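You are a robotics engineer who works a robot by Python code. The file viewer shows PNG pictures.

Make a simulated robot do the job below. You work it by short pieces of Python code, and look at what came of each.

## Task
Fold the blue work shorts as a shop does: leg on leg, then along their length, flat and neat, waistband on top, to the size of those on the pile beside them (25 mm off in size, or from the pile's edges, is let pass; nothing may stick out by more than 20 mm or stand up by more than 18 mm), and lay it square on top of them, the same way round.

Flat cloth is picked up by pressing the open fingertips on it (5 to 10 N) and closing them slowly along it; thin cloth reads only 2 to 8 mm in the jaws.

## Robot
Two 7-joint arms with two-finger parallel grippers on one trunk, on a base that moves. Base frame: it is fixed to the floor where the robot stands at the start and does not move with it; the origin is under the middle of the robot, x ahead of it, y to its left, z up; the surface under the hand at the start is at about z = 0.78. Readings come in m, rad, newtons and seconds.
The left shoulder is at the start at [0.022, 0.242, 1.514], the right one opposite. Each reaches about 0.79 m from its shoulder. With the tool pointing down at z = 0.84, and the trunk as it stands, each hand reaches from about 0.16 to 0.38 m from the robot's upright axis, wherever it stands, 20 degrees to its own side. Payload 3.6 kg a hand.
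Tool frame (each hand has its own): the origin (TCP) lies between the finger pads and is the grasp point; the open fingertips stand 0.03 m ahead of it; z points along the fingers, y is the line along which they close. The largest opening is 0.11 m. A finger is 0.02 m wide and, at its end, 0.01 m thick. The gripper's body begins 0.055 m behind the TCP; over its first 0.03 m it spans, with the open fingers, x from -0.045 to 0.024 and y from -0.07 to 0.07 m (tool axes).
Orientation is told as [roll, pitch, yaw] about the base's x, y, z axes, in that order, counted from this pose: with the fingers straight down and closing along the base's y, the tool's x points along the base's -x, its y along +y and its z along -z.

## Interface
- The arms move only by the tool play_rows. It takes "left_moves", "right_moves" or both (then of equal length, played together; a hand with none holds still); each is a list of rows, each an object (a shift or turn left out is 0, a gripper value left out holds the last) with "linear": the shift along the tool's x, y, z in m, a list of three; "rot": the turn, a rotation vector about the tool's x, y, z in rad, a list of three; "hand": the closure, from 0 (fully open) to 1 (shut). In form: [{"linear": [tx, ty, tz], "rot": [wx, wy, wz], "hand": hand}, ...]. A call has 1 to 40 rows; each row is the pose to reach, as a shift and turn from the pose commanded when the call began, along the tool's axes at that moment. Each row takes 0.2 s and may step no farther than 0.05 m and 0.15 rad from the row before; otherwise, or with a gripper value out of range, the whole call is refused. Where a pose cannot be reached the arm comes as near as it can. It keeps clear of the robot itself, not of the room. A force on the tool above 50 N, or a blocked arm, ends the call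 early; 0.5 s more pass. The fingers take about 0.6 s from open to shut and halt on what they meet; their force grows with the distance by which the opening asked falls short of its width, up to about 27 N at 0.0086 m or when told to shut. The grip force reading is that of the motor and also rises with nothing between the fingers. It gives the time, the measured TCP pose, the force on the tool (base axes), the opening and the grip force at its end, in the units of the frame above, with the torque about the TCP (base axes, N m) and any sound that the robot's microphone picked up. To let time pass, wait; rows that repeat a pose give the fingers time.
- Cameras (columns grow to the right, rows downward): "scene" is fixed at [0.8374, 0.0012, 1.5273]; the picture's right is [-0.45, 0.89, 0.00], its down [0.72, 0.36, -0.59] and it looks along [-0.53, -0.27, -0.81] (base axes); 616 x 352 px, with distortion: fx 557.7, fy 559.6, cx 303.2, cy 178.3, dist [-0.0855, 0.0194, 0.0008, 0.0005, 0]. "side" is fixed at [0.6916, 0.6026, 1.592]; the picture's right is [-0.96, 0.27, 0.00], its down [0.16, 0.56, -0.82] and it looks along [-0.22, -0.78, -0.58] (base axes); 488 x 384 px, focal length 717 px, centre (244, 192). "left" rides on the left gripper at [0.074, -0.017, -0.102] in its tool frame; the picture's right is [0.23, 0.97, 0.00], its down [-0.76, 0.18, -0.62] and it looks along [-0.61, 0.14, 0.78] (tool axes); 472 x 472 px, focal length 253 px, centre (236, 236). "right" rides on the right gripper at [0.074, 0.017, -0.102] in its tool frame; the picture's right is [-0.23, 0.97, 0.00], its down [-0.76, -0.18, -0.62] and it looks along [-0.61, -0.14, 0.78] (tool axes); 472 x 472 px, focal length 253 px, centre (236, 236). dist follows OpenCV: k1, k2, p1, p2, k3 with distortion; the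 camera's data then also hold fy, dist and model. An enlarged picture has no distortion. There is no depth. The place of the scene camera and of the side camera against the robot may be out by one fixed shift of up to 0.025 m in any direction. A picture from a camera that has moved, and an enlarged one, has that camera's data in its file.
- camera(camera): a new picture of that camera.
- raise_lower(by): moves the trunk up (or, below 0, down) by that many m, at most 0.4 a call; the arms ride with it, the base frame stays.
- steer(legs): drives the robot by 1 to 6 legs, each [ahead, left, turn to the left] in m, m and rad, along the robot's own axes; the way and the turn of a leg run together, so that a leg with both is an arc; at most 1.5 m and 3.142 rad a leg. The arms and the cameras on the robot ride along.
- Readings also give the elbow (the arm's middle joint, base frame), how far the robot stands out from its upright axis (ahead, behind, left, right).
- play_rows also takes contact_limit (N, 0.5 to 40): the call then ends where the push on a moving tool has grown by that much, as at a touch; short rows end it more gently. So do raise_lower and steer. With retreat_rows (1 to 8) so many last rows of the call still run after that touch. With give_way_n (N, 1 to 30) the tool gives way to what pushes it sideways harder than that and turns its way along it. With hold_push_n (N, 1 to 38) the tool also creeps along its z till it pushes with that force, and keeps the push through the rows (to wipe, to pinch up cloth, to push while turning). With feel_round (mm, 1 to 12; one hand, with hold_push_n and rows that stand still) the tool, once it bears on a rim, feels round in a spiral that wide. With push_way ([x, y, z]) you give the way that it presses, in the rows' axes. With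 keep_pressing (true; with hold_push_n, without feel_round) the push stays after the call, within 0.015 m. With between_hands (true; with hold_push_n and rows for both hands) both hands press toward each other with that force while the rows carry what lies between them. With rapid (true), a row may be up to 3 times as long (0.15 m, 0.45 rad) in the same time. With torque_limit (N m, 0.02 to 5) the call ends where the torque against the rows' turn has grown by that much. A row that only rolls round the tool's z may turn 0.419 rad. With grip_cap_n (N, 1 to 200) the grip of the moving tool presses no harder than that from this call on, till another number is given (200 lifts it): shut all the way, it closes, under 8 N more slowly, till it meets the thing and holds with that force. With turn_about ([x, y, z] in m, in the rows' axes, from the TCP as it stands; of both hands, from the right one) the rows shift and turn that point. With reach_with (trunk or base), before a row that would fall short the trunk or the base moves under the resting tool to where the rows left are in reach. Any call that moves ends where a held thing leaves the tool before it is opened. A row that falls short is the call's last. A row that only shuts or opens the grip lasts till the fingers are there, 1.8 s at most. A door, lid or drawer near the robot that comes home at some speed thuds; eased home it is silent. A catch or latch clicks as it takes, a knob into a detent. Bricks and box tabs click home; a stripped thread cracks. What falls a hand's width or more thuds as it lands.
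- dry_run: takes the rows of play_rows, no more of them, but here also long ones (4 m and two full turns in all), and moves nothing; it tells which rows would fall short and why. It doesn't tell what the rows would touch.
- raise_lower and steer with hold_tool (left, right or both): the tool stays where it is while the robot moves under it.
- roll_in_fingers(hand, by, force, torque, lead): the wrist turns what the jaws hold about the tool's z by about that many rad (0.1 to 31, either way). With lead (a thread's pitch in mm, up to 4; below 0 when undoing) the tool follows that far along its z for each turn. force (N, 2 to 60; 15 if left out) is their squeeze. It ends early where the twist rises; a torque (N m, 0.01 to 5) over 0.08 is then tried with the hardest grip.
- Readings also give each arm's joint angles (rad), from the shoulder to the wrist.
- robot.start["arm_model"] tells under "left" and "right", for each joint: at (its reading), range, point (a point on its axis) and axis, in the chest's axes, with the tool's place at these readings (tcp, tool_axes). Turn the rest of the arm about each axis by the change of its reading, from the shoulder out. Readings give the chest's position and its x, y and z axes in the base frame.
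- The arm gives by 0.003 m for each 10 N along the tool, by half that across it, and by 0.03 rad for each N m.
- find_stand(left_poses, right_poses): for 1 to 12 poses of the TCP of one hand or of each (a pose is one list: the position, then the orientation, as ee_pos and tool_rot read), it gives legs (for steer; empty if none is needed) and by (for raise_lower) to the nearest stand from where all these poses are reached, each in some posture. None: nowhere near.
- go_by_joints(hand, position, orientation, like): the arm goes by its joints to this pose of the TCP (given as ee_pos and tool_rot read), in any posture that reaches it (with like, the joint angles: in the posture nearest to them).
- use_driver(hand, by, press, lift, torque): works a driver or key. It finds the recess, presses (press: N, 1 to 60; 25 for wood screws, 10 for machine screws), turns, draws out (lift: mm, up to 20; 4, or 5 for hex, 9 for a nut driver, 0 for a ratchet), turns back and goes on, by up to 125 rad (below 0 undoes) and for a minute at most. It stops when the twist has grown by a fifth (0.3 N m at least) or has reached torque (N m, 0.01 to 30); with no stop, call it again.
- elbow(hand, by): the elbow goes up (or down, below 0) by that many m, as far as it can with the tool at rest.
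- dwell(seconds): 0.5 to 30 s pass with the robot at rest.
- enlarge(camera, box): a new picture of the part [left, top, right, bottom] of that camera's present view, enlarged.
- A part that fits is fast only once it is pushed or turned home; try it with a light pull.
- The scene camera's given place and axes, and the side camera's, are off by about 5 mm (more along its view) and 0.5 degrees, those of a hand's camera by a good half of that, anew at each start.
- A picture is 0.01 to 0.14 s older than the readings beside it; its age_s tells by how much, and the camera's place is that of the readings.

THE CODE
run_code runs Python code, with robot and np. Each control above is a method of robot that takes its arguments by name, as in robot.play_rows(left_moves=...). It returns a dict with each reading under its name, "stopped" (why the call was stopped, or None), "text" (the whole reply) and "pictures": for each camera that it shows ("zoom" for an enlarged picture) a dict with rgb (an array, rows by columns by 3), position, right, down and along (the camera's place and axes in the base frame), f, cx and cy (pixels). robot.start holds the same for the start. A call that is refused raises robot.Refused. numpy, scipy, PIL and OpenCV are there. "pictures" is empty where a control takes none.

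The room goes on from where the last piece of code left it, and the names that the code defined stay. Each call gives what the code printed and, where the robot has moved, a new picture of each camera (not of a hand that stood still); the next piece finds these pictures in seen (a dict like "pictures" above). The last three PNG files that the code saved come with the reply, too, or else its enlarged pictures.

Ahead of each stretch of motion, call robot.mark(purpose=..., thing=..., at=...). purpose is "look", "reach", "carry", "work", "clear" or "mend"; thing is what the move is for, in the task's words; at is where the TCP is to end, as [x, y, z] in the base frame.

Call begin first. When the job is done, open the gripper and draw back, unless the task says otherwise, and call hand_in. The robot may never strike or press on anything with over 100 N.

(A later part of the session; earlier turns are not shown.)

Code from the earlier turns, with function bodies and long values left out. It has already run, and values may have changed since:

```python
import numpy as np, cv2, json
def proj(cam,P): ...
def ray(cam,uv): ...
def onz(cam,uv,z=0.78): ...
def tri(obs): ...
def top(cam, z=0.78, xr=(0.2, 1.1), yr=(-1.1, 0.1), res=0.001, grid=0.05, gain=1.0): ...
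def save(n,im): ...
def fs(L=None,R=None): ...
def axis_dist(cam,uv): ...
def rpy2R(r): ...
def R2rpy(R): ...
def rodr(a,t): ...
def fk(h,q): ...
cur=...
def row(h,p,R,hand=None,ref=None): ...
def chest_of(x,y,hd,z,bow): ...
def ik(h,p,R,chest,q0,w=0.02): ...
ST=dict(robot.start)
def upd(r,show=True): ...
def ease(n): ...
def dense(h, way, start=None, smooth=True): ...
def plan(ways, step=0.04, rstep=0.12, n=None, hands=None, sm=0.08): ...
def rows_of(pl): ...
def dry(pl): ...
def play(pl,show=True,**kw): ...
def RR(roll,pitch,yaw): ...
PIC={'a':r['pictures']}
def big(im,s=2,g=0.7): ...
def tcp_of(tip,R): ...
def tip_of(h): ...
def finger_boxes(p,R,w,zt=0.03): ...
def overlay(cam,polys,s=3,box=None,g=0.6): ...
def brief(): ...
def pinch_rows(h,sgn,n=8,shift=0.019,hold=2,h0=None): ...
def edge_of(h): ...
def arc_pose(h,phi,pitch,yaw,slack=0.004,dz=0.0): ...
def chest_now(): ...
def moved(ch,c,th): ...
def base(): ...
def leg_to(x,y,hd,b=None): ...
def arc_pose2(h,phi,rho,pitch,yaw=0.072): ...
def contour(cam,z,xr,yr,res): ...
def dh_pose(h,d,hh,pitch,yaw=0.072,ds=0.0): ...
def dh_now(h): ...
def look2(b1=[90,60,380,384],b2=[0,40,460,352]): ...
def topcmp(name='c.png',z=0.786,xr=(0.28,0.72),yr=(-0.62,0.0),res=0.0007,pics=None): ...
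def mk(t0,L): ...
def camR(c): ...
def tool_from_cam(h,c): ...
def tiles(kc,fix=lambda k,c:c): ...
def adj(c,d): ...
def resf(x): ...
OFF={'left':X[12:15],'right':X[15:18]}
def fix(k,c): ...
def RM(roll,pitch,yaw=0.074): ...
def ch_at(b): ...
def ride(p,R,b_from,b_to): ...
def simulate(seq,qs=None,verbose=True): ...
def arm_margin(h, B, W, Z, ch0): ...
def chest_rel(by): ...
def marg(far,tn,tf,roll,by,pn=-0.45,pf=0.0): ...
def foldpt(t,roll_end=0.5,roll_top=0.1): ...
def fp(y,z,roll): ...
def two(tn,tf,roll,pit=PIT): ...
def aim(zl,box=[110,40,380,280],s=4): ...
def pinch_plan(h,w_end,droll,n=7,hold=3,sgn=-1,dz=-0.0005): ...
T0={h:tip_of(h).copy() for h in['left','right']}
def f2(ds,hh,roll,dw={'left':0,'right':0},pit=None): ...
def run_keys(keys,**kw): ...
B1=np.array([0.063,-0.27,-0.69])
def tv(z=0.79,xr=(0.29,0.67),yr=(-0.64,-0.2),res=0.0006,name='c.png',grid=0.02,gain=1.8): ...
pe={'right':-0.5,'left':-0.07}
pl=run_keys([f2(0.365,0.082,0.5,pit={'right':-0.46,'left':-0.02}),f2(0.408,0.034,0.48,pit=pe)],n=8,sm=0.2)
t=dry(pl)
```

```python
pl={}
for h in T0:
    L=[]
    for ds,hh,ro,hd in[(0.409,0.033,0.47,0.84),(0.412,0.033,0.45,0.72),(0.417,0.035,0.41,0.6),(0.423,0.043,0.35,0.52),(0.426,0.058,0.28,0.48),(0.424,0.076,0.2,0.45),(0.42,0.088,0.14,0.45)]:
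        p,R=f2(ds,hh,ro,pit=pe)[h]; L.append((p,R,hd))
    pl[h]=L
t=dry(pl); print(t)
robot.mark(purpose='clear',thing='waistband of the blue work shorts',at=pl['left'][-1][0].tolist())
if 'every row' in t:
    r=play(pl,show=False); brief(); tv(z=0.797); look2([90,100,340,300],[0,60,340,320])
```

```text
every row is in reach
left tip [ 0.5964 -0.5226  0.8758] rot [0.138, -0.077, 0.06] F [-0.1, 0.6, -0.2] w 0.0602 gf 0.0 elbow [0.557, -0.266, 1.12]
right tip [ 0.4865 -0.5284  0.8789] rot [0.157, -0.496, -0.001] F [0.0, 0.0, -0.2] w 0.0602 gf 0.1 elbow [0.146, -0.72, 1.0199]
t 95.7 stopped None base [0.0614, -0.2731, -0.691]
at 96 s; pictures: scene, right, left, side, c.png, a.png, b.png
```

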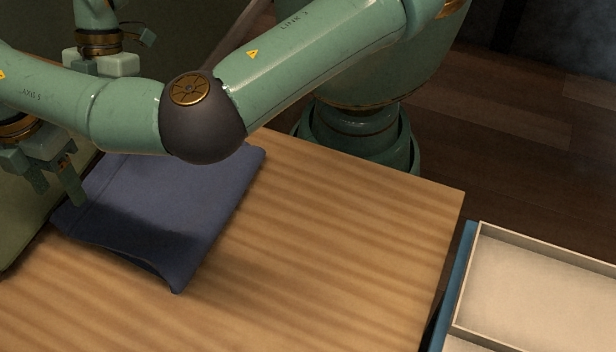

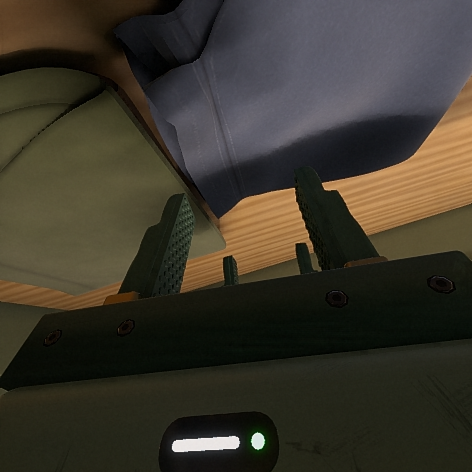

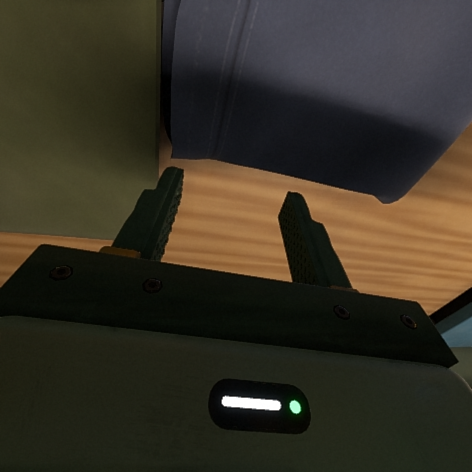

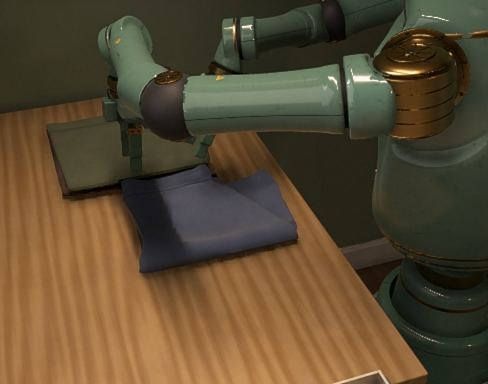

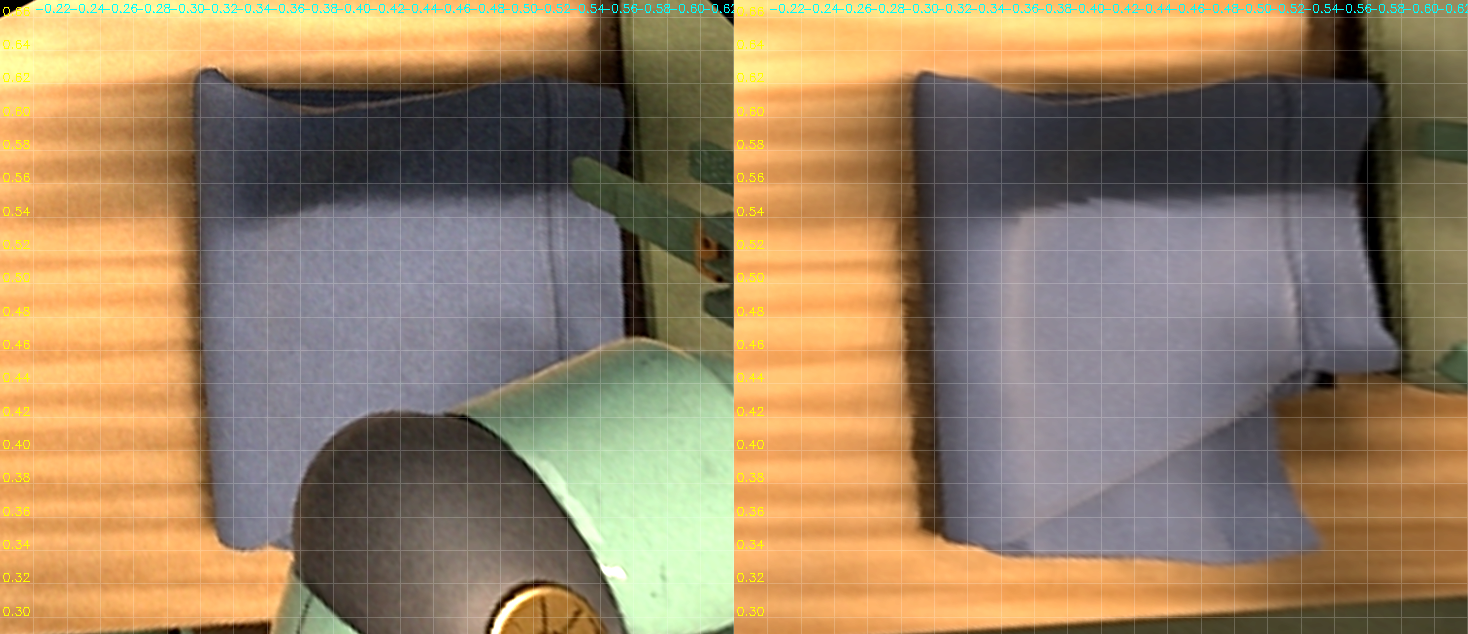

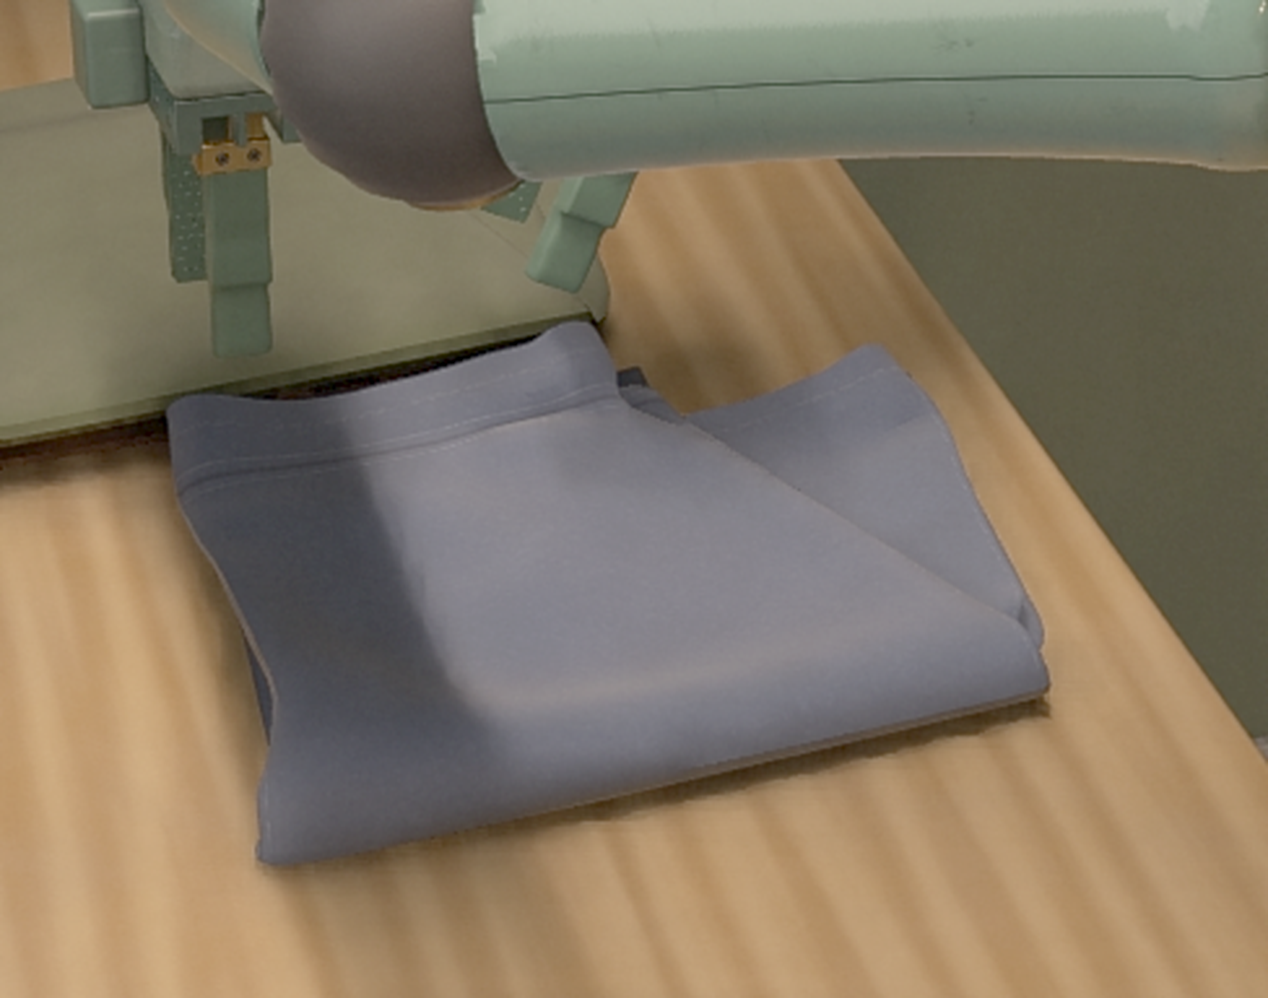

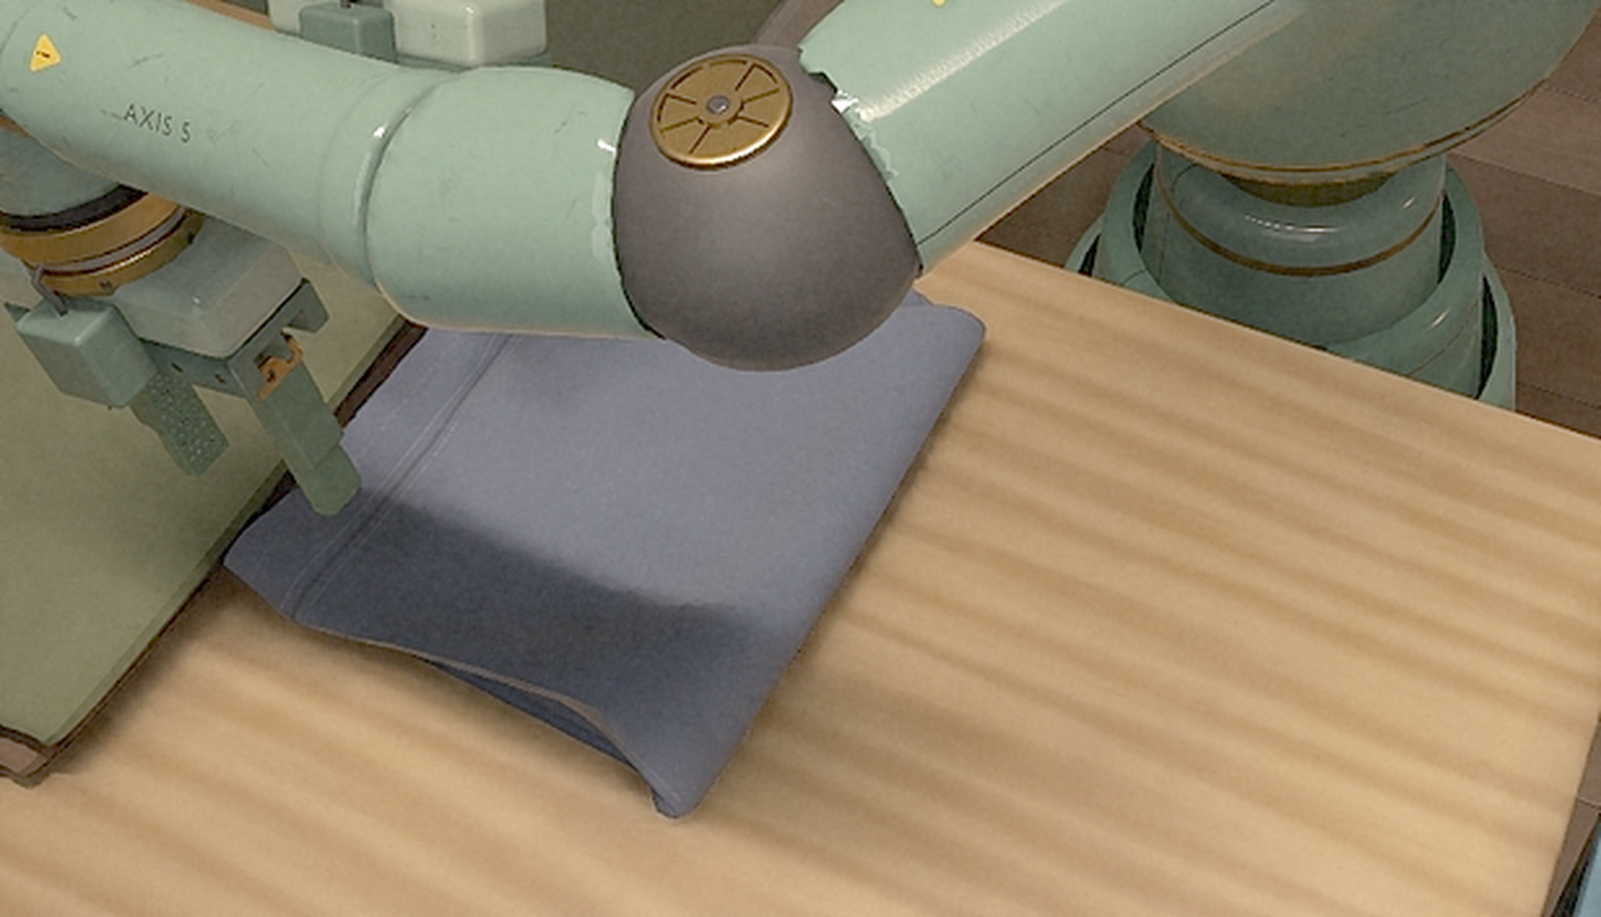

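```python
PIC['k']=dict(seen)
ZA=robot.enlarge(camera='side',box=[110,160,190,280])['pictures']['zoom']; ZB=robot.enlarge(camera='scene',box=[40,190,200,305])['pictures']['zoom']
def epi(src,uv,dst,zs=np.arange(0.78,0.8401,0.01)):
    return np.array([proj(dst,onz(src,uv,z)) for z in zs])
a=big(ZA['rgb'],2.5,0.5).copy(); b=big(ZB['rgb'],2.2,0.5).copy()
cA,cB=fix('side',ZA),fix('scene',ZB)
# vertical fence along the crease edge, for reading heights
for z,col in[(0.78,(255,0,0)),(0.80,(255,255,0)),(0.82,(0,255,0))]:
    P=np.array([[0.617,y,z] for y in np.arange(-0.3,-0.601,-0.02)])
    for im,c,s in((a,cA,2.5),(b,cB,2.2)):
        for u in proj(c,P)*s: cv2.circle(im,(int(u[0]),int(u[1])),2,col,-1)
save('a.png',a); save('b.png',b)
save('c.png',np.hstack([big(seen['right']['rgb'][:320],1.6,0.45),big(seen['left']['rgb'][:320],1.6,0.45)]))
xs,ys,hs=np.meshgrid(np.arange(-0.04,0.2,0.015),np.arange(-0.62,-0.02,0.02),np.arange(-1.1,0.11,0.1),indexing='ij')
Bs=np.c_[xs.ravel(),ys.ravel(),hs.ravel()]
okb=(np.hypot(Bs[:,0]-0.325,Bs[:,1]+0.06)>0.315)&(Bs[:,0]<0.26-0.074*Bs[:,1]-0.115); Bs=np.vstack([base(),Bs[okb]])
for pn,pf in[(-0.1,-0.1),(0,0),(-0.25,-0.15)]:
    g=lambda y,z,ro,dx=0: marg('left',[0.385+dx,y-0.012,z],[0.585+dx,y,z],ro,-0.345,pn,pf)
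    mG=np.min([g(-0.325,0.79,-0.2),g(-0.345,0.79,-0.45),g(-0.5,1.05,-0.3)],0)
    mP=np.min([g(-0.83,1.04,-0.5,0.12),g(-0.72,0.93,-0.6,0.113),g(-0.60,0.825,-0.8,0.106)],0)
    print(pn,pf,'G',Bs[mG.argmax()].round(2),mG.max().round(3),'now',mG[0].round(3),'P',Bs[mP.argmax()].round(2),mP.max().round(3))
    for hd in np.arange(-0.9,0,0.1):
        s=np.abs(Bs[:,2]-hd)<0.005; i=np.where(s)[0][mG[s].argmax()]; j=np.where(s)[0][mP[s].argmax()]
        print('   ',Bs[i].round(2),mG[i].round(3),Bs[j].round(2),mP[j].round(3))
```

```text
-0.1 -0.1 G [ 0.05 -0.22 -0.4 ] 0.045 now -0.048 P [ 0.17 -0.34 -0.8 ] 0.007
    [ 0.   -0.04 -0.9 ] 0.002 [ 0.17 -0.34 -0.9 ] -0.004
    [ 0.  -0.1 -0.8] 0.011 [ 0.17 -0.34 -0.8 ] 0.007
    [ 0.02 -0.14 -0.7 ] 0.028 [ 0.17 -0.36 -0.7 ] 0.005
    [ 0.02 -0.16 -0.6 ] 0.032 [ 0.17 -0.4  -0.6 ] -0.001
    [ 0.03 -0.2  -0.5 ] 0.043 [ 0.17 -0.42 -0.5 ] 0.002
    [ 0.05 -0.22 -0.4 ] 0.045 [ 0.17 -0.44 -0.4 ] -0.003
    [ 0.03 -0.26 -0.3 ] 0.041 [ 0.17 -0.48 -0.3 ] -0.007
    [ 0.03 -0.3  -0.2 ] 0.038 [ 0.17 -0.52 -0.2 ] -0.01
    [ 0.02 -0.34 -0.1 ] 0.033 [ 0.18 -0.56 -0.1 ] -0.024
0 0 G [ 0.06 -0.26 -0.3 ] 0.04 now -0.061 P [ 0.17 -0.34 -0.8 ] -0.002
    [ 0.   -0.04 -0.9 ] -0.014 [ 0.17 -0.34 -0.9 ] -0.02
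    [ 0.   -0.08 -0.8 ] -0.001 [ 0.17 -0.34 -0.8 ] -0.002
    [ 0.02 -0.14 -0.7 ] 0.012 [ 0.17 -0.36 -0.7 ] -0.004
    [ 0.02 -0.16 -0.6 ] 0.02 [ 0.16 -0.4  -0.6 ] -0.009
    [ 0.03 -0.2  -0.5 ] 0.034 [ 0.17 -0.42 -0.5 ] -0.005
    [ 0.06 -0.24 -0.4 ] 0.036 [ 0.17 -0.46 -0.4 ] -0.006
    [ 0.06 -0.26 -0.3 ] 0.04 [ 0.17 -0.5  -0.3 ] -0.014
    [ 0.05 -0.3  -0.2 ] 0.038 [ 0.17 -0.52 -0.2 ] -0.017
    [ 0.05 -0.34 -0.1 ] 0.031 [ 0.17 -0.56 -0.1 ] -0.022
-0.25 -0.15 G [ 0.02 -0.18 -0.6 ] 0.048 now -0.052 P [ 0.17 -0.34 -0.8 ] 0.016
    [ 0.   -0.06 -0.9 ] 0.023 [ 0.16 -0.34 -0.9 ] 0.014
    [ 0.  -0.1 -0.8] 0.031 [ 0.17 -0.34 -0.8 ] 0.016
    [ 0.02 -0.14 -0.7 ] 0.047 [ 0.14 -0.38 -0.7 ] 0.011
    [ 0.02 -0.18 -0.6 ] 0.048 [ 0.16 -0.4  -0.6 ] 0.008
    [ 0.02 -0.2  -0.5 ] 0.044 [ 0.16 -0.42 -0.5 ] 0.002
    [ 0.02 -0.24 -0.4 ] 0.038 [ 0.14 -0.46 -0.4 ] 0.001
    [ 0.   -0.28 -0.3 ] 0.039 [ 0.16 -0.48 -0.3 ] -0.006
    [ 0.   -0.32 -0.2 ] 0.031 [ 0.16 -0.52 -0.2 ] -0.012
    [ 0.   -0.34 -0.1 ] 0.029 [ 0.14 -0.56 -0.1 ] -0.023
at 96 s; pictures: a.png, b.png, c.png
```

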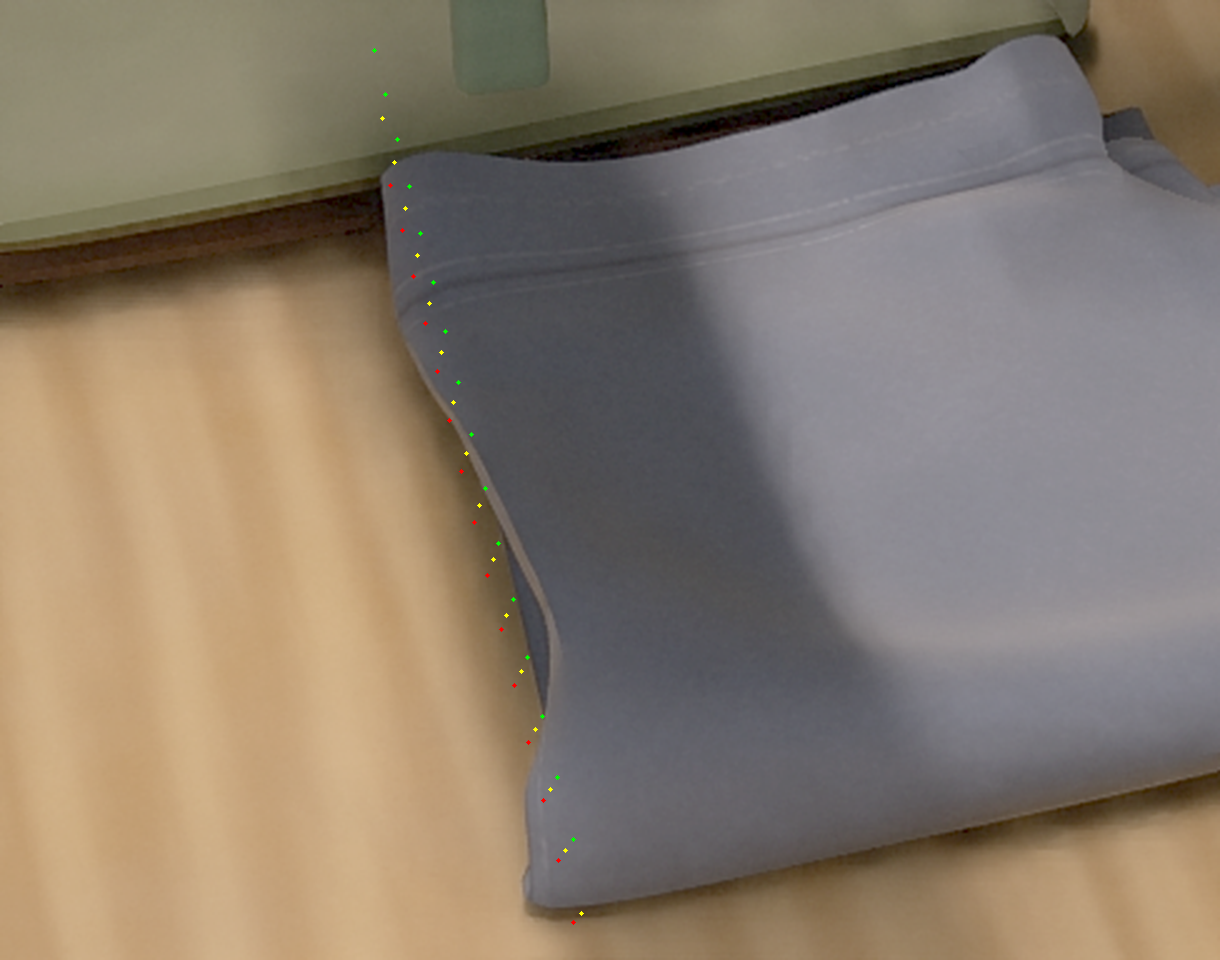

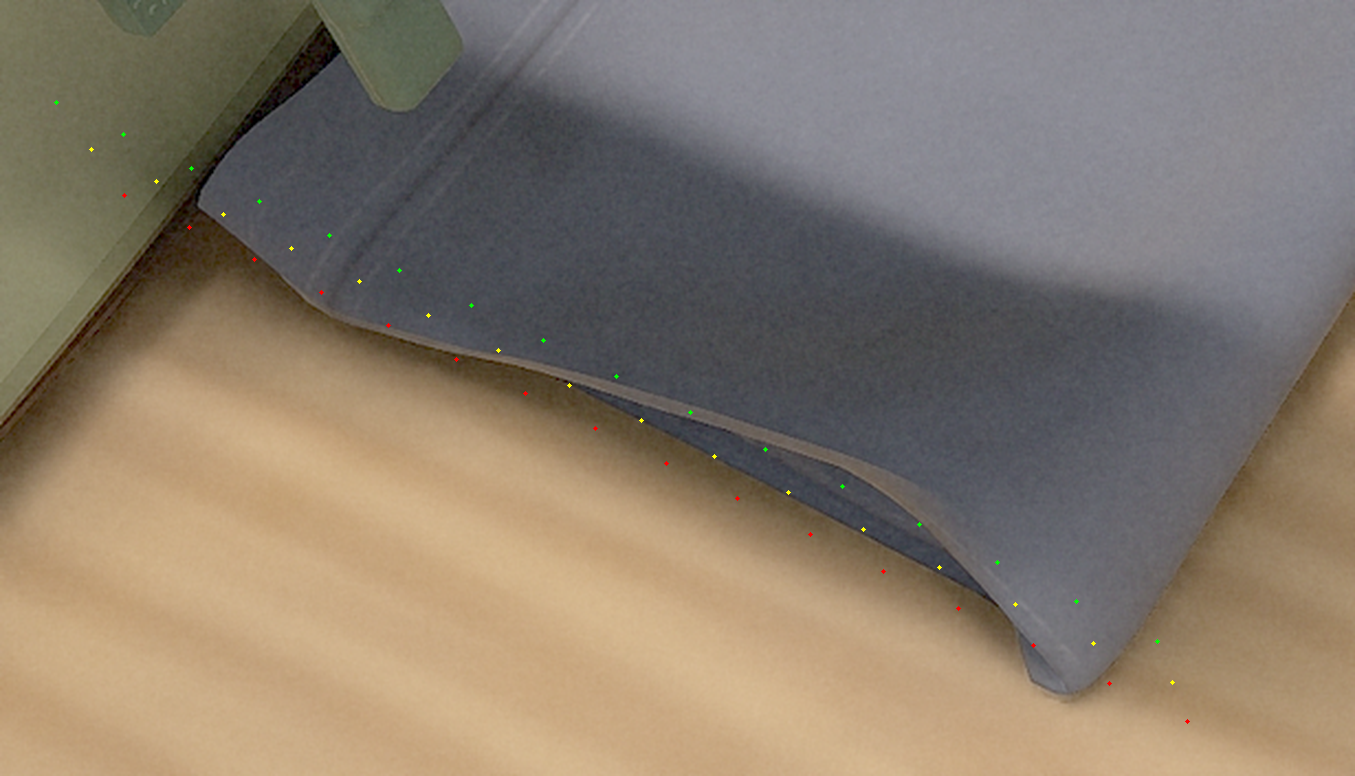

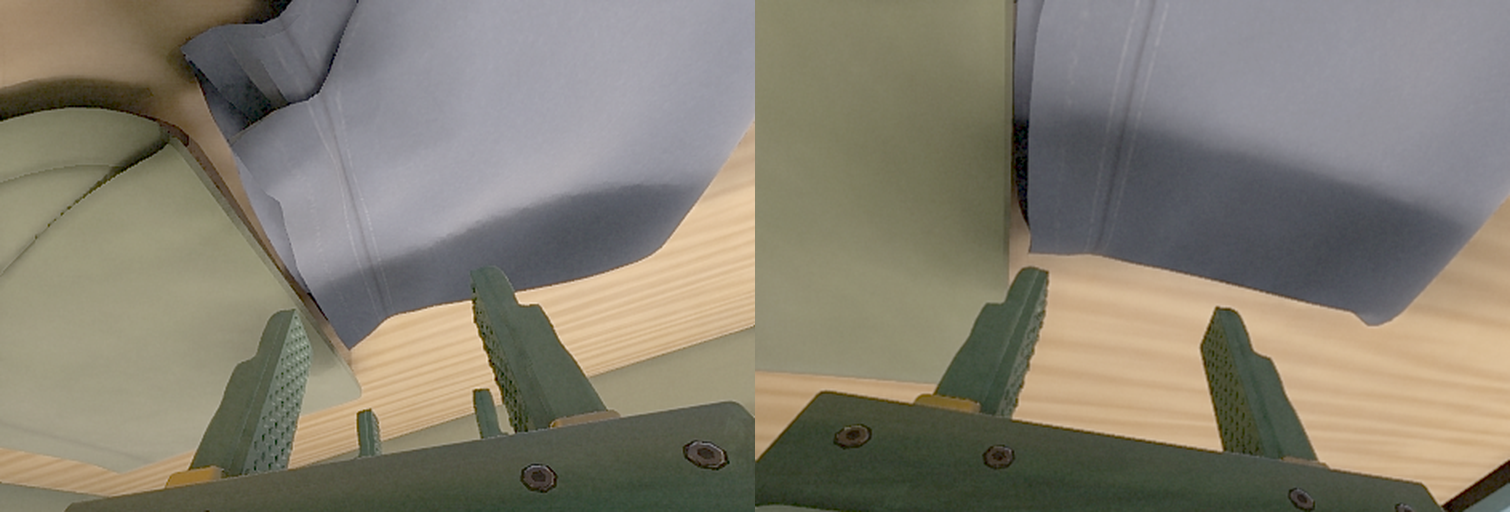

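```python
print(tri([(cA,(555/2.5,630/2.5)),(cB,(850/2.2,468/2.2))]))
G1=np.array([0.025,-0.20,-0.53]); PC={'left':-0.13,'right':-0.18}; YC=0.057
def c2(y,z,roll,dx=0.0,spread=0.0,pit=None):
    out={}
    for h,x0 in(('left',0.585+spread/2),('right',0.385-spread/2)):
        R=RM(roll,(pit or PC)[h],YC); out[h]=(tcp_of(np.array([x0+dx,y+(x0-0.585)*YC,z])-OFF[h],R),R)
    return out
rid={h:ride(*cur[h],base(),G1) for h in cur}
P1=np.array([0.17,-0.38,-0.66])
seq=[('now',base(),dict(cur)),('rid',G1,rid),('hov',G1,c2(-0.335,0.85,-0.26)),('G',G1,c2(-0.335,0.79,-0.26)),('shut',G1,c2(-0.357,0.792,-0.48)),('up',G1,c2(-0.52,1.07,-0.45))]
qs=simulate(seq)
rid2={h:ride(*c2(-0.52,1.07,-0.45)[h],G1,P1) for h in cur}; print({h:rid2[h][0].round(3) for h in cur})
seq=[('rid',P1,rid2),('over',P1,c2(-0.83,1.05,-0.6,0.12)),('mid',P1,c2(-0.72,0.93,-0.6,0.113)),('down',P1,c2(-0.605,0.825,-0.65,0.106))]
qs=simulate(seq,qs)
robot.mark(purpose='reach',thing='fold of the blue work shorts',at=c2(-0.335,0.79,-0.26)['left'][0].tolist())
r=upd(robot.steer(legs=[leg_to(*G1)]),show=False); brief()
pl=run_keys([c2(-0.335,0.85,-0.26)],hands={'left':0.47,'right':0.47}); t=dry(pl); print(len(pl['left']),t)
if 'every row' in t:
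    r=play(pl,show=False); brief(); aim({'right':0.79,'left':0.79},box=[90,20,400,290],s=3.5); tv(z=0.795)
```

```text
(array([ 0.60724595, -0.39028174,  0.80192623]), [np.float64(0.0006738792999577228), np.float64(0.0006738792999576067)])
now   left  err 0.0000 dist 0.522 elbow [ 0.56 -0.27  1.12] ymin -0.27 zmin 1.12 wrist(chest) [0.53 0.12 0.01] q [ 1.57  0.35 -1.55  1.24  2.03 -2.    2.31]
now   right err 0.0000 dist 0.430 elbow [ 0.15 -0.72  1.02] ymin -0.72 zmin 1.02 wrist(chest) [ 0.38 -0.02 -0.04] q [ 1.21  0.25 -1.27  1.75  1.36 -1.56  1.1 ]
rid   left  err 0.0000 dist 0.522 elbow [ 0.51 -0.11  1.12] ymin -0.24 zmin 1.12 wrist(chest) [0.53 0.12 0.01] q [ 1.57  0.35 -1.55  1.24  2.03 -2.    2.31]
rid   right err 0.0000 dist 0.430 elbow [ 0.18 -0.63  1.02] ymin -0.71 zmin 1.02 wrist(chest) [ 0.38 -0.02 -0.04] q [ 1.21  0.25 -1.27  1.75  1.36 -1.56  1.1 ]
hov   left  err 0.0000 dist 0.434 elbow [0.51 0.   1.08] ymin -0.09 zmin 1.08 wrist(chest) [ 0.45  0.2  -0.04] q [ 1.35  0.71 -1.38  1.73  1.59 -1.55  2.08]
hov   right err 0.0000 dist 0.420 elbow [ 0.24 -0.56  1.07] ymin -0.62 zmin 1.03 wrist(chest) [ 0.28  0.08 -0.07] q [ 1.41 -0.03 -1.66  1.8   1.76 -2.2   1.98]
G     left  err 0.0000 dist 0.452 elbow [ 0.5  -0.    1.05] ymin -0.00 zmin 1.05 wrist(chest) [ 0.46  0.2  -0.09] q [ 1.24  0.67 -1.4   1.64  1.45 -1.42  2.  ]
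G     right err 0.0000 dist 0.440 elbow [ 0.23 -0.55  1.02] ymin -0.56 zmin 1.02 wrist(chest) [ 0.29  0.08 -0.13] q [ 1.26 -0.03 -1.7   1.7   1.54 -2.1   1.87]
shut  left  err 0.0000 dist 0.444 elbow [0.49 0.02 1.03] ymin 0.00 zmin 1.03 wrist(chest) [ 0.45  0.21 -0.11] q [ 1.14  0.72 -1.32  1.68  1.3  -1.15  1.91]
shut  right err 0.0000 dist 0.452 elbow [ 0.24 -0.54  1.04] ymin -0.55 zmin 1.03 wrist(chest) [ 0.28  0.1  -0.15] q [ 1.32 -0.11 -1.82  1.64  1.64 -2.27  2.02]
up    left  err 0.0001 dist 0.530 elbow [ 0.5  -0.16  1.18] ymin -0.16 zmin 1.05 wrist(chest) [0.49 0.07 0.18] q [ 1.75  0.21 -1.25  1.19  1.87 -1.72  2.1 ]
up    right err 0.0001 dist 0.383 elbow [ 0.18 -0.67  1.24] ymin -0.67 zmin 1.07 wrist(chest) [ 0.31 -0.04  0.15] q [ 1.95  0.39 -1.49  1.96  2.35 -2.45  1.83]
{'left': array([ 0.68 , -0.759,  1.099]), 'right': array([ 0.481, -0.74 ,  1.095])}
rid   left  err 0.0000 dist 0.530 elbow [ 0.65 -0.4   1.18] ymin -0.40 zmin 1.18 wrist(chest) [0.49 0.07 0.18] q [ 1.75  0.21 -1.25  1.19  1.87 -1.72  2.1 ]
rid   right err 0.0001 dist 0.383 elbow [ 0.26 -0.87  1.24] ymin -0.87 zmin 1.24 wrist(chest) [ 0.31 -0.04  0.15] q [ 1.95  0.39 -1.49  1.96  2.35 -2.45  1.83]
over  left  err 0.0000 dist 0.558 elbow [ 0.63 -0.43  1.17] ymin -0.43 zmin 1.17 wrist(chest) [0.52 0.05 0.15] q [ 1.7   0.08 -1.24  0.97  1.63 -1.45  2.04]
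over  right err 0.0000 dist 0.394 elbow [ 0.24 -0.89  1.17] ymin -0.89 zmin 1.17 wrist(chest) [ 0.36 -0.09  0.12] q [ 1.71  0.49 -1.35  1.91  2.04 -2.58  1.5 ]
mid   left  err 0.0000 dist 0.463 elbow [ 0.67 -0.31  1.09] ymin -0.41 zmin 1.09 wrist(chest) [0.47 0.13 0.02] q [ 1.43  0.49 -1.32  1.58  1.41 -1.32  2.23]
mid   right err 0.0000 dist 0.374 elbow [ 0.29 -0.85  1.12] ymin -0.89 zmin 1.12 wrist(chest) [ 0.31 -0.01 -0.01] q [ 1.57  0.27 -1.62  2.    1.9  -2.53  1.88]
down  left  err 0.0000 dist 0.401 elbow [ 0.66 -0.19  1.04] ymin -0.29 zmin 1.04 wrist(chest) [ 0.41  0.22 -0.11] q [ 1.12  0.83 -1.34  1.88  1.08 -1.03  2.19]
down  right err 0.0000 dist 0.422 elbow [ 0.35 -0.75  1.06] ymin -0.84 zmin 1.06 wrist(chest) [ 0.25  0.09 -0.14] q [ 1.4  -0.09 -1.88  1.78  1.79 -2.52  2.15]
left tip [ 0.5939 -0.3612  0.8757] rot [0.141, -0.075, 0.22] F [0.2, 0.3, 0.1] w 0.0602 gf 0.0 elbow [0.513, -0.1148, 1.1197]
right tip [ 0.4864 -0.3844  0.879 ] rot [0.157, -0.496, 0.158] F [0.3, 0.1, 0.1] w 0.0602 gf 0.0 elbow [0.18, -0.6281, 1.0201]
t 97.6 stopped None base [0.0249, -0.2023, -0.528]
6 every row is in reach
left tip [ 0.5841 -0.3371  0.8523] rot [-0.26, -0.129, 0.093] F [0.2, -0.2, -0.3] w 0.0602 gf 0.1 elbow [0.5129, 0.003, 1.0779]
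right tip [ 0.3863 -0.3448  0.8487] rot [-0.265, -0.176, 0.103] F [0.0, -0.2, -0.3] w 0.0602 gf 0.1 elbow [0.246, -0.5641, 1.0721]
t 99.3 stopped None base [0.0249, -0.2024, -0.528]
at 99 s; pictures: scene, right, left, side, right.png, left.png, c.png
```

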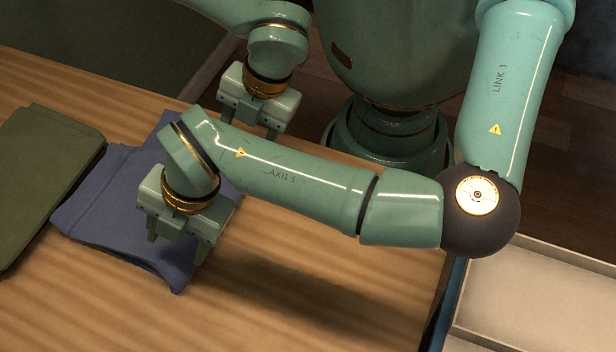

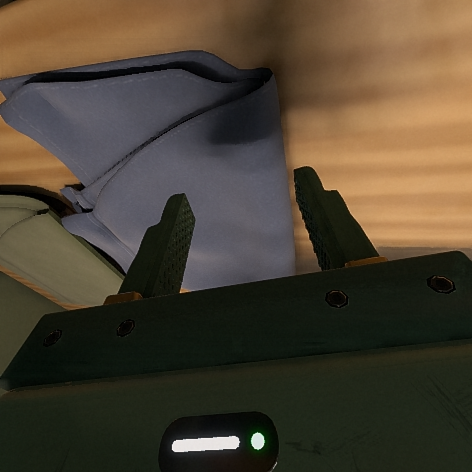

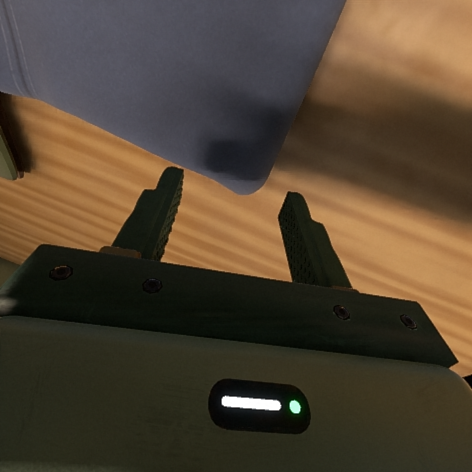

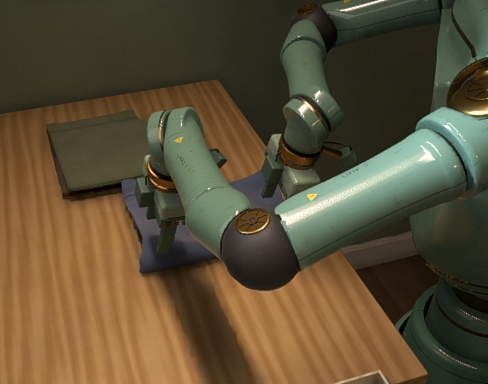

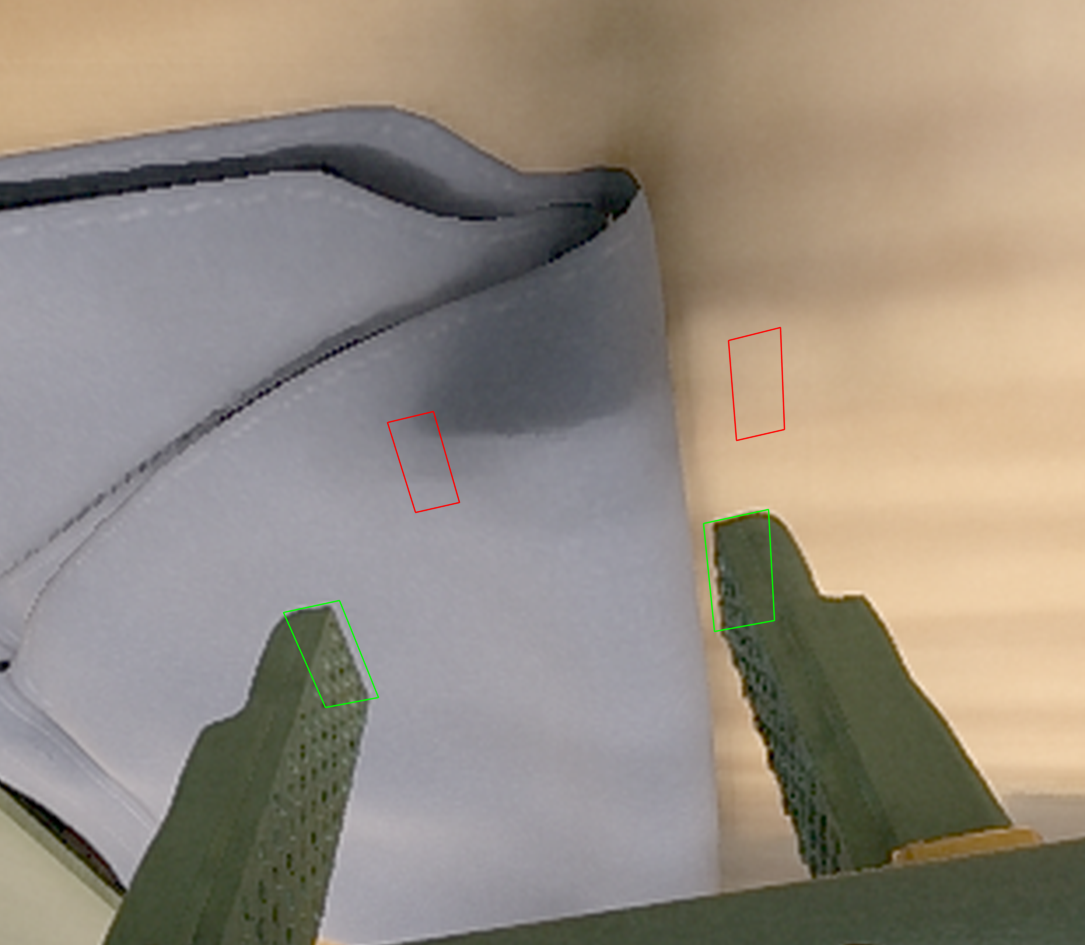

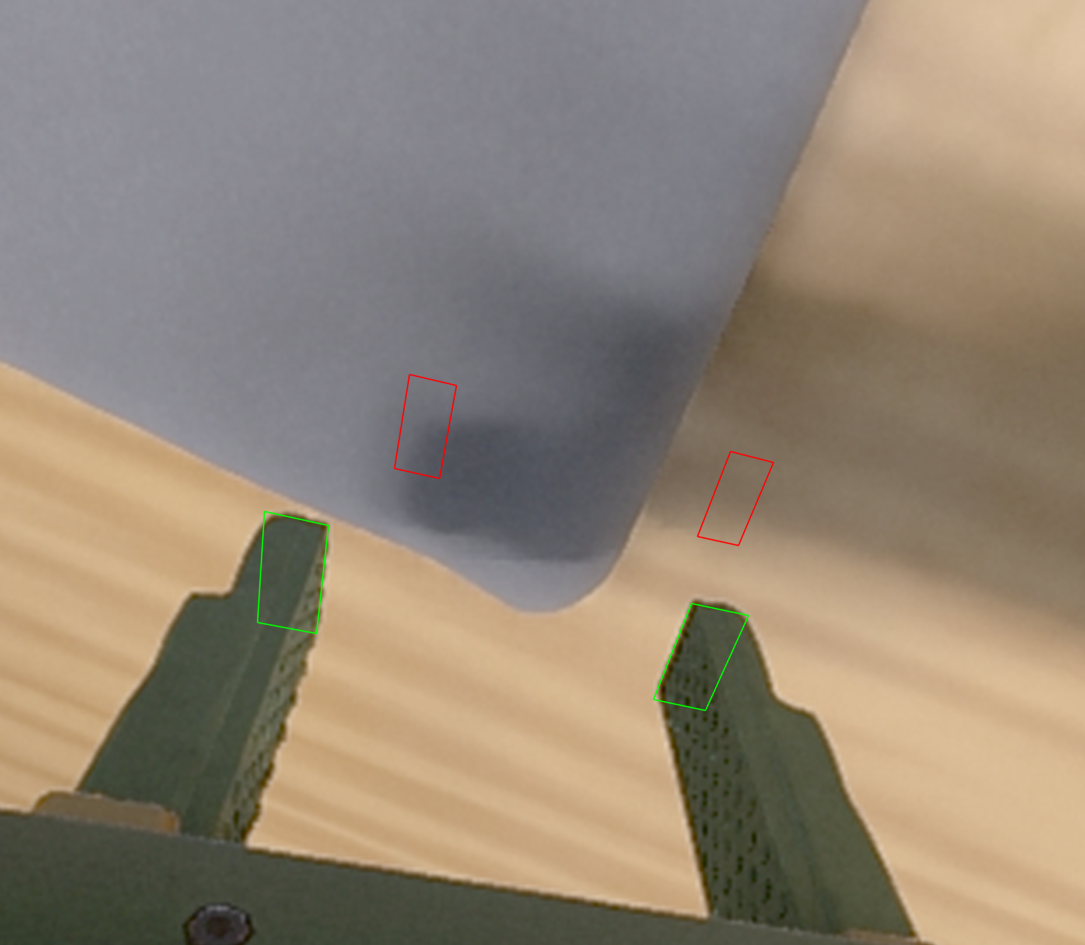

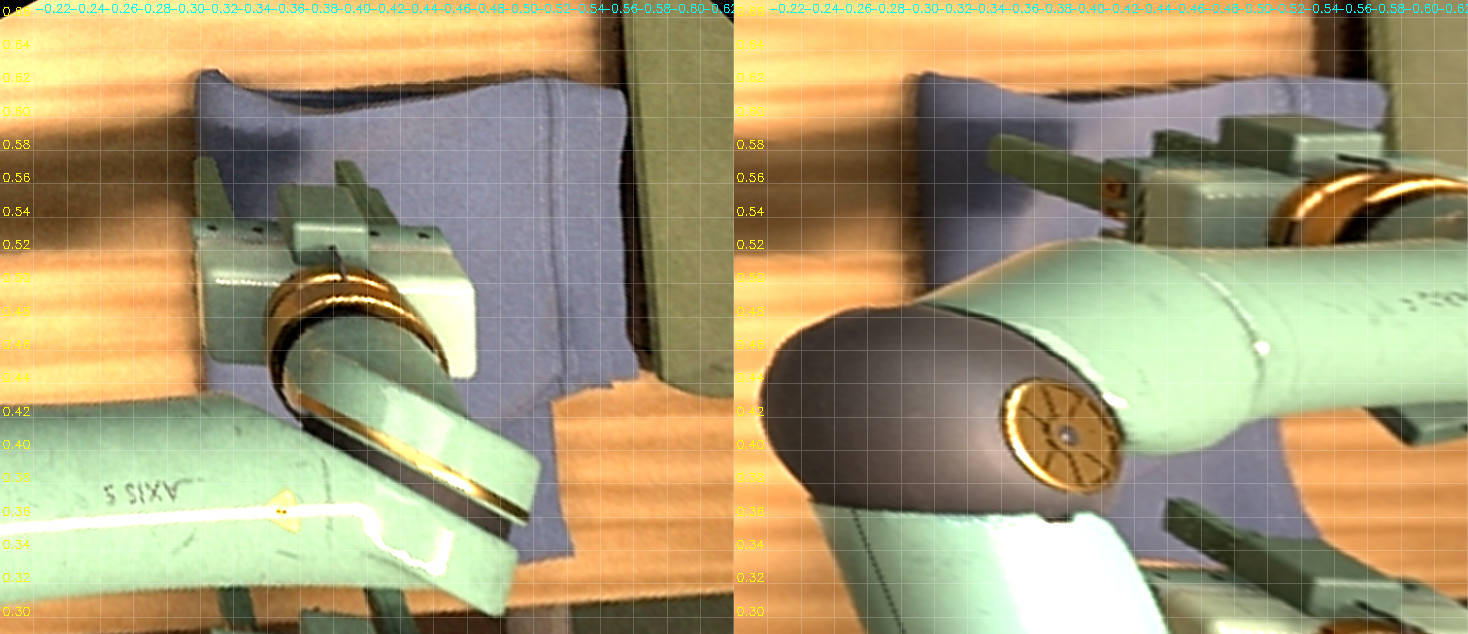

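```python
PIC['l']=dict(seen)
pl=run_keys([c2(-0.335,0.801,-0.26)],n=5); print(dry(pl))
r=play(pl,show=False); brief()
r=upd(robot.play_rows(left_moves=[{}]*6,right_moves=[{}]*6,hold_push_n=6),show=False); brief()
print(ST['left_wrist_torque'],ST['right_wrist_torque'])
for h in['right','left']:
    z=robot.enlarge(camera=h,box=[110,40,370,300])['pictures']['zoom']; save(h+'.png',big(z['rgb'],2,0.5))
```

```text
every row is in reach
left tip [ 0.5841 -0.3377  0.8027] rot [-0.264, -0.122, 0.085] F [0.2, 0.0, -0.2] w 0.0602 gf 0.0 elbow [0.505, -0.0002, 1.052]
right tip [ 0.3858 -0.3441  0.8   ] rot [-0.264, -0.175, 0.104] F [-0.1, -0.2, 0.1] w 0.0602 gf 0.0 elbow [0.233, -0.557, 1.0338]
t 100.6 stopped None base [0.0249, -0.2024, -0.528]
left tip [ 0.5854 -0.3404  0.792 ] rot [-0.262, -0.122, 0.087] F [-1.4, 1.6, 4.2] w 0.0604 gf 0.4 elbow [0.503, -0.0049, 1.0471]
right tip [ 0.3871 -0.3458  0.7925] rot [-0.258, -0.175, 0.104] F [-0.9, -0.3, 5.4] w 0.06 gf 0.1 elbow [0.2291, -0.558, 1.029]
t 102.1 stopped None base [0.0249, -0.2024, -0.528]
[0.21, 0.12, 0.01] [0.19, 0.05, 0.02]
at 102 s; pictures: scene, right, left, side, right.png, left.png
```

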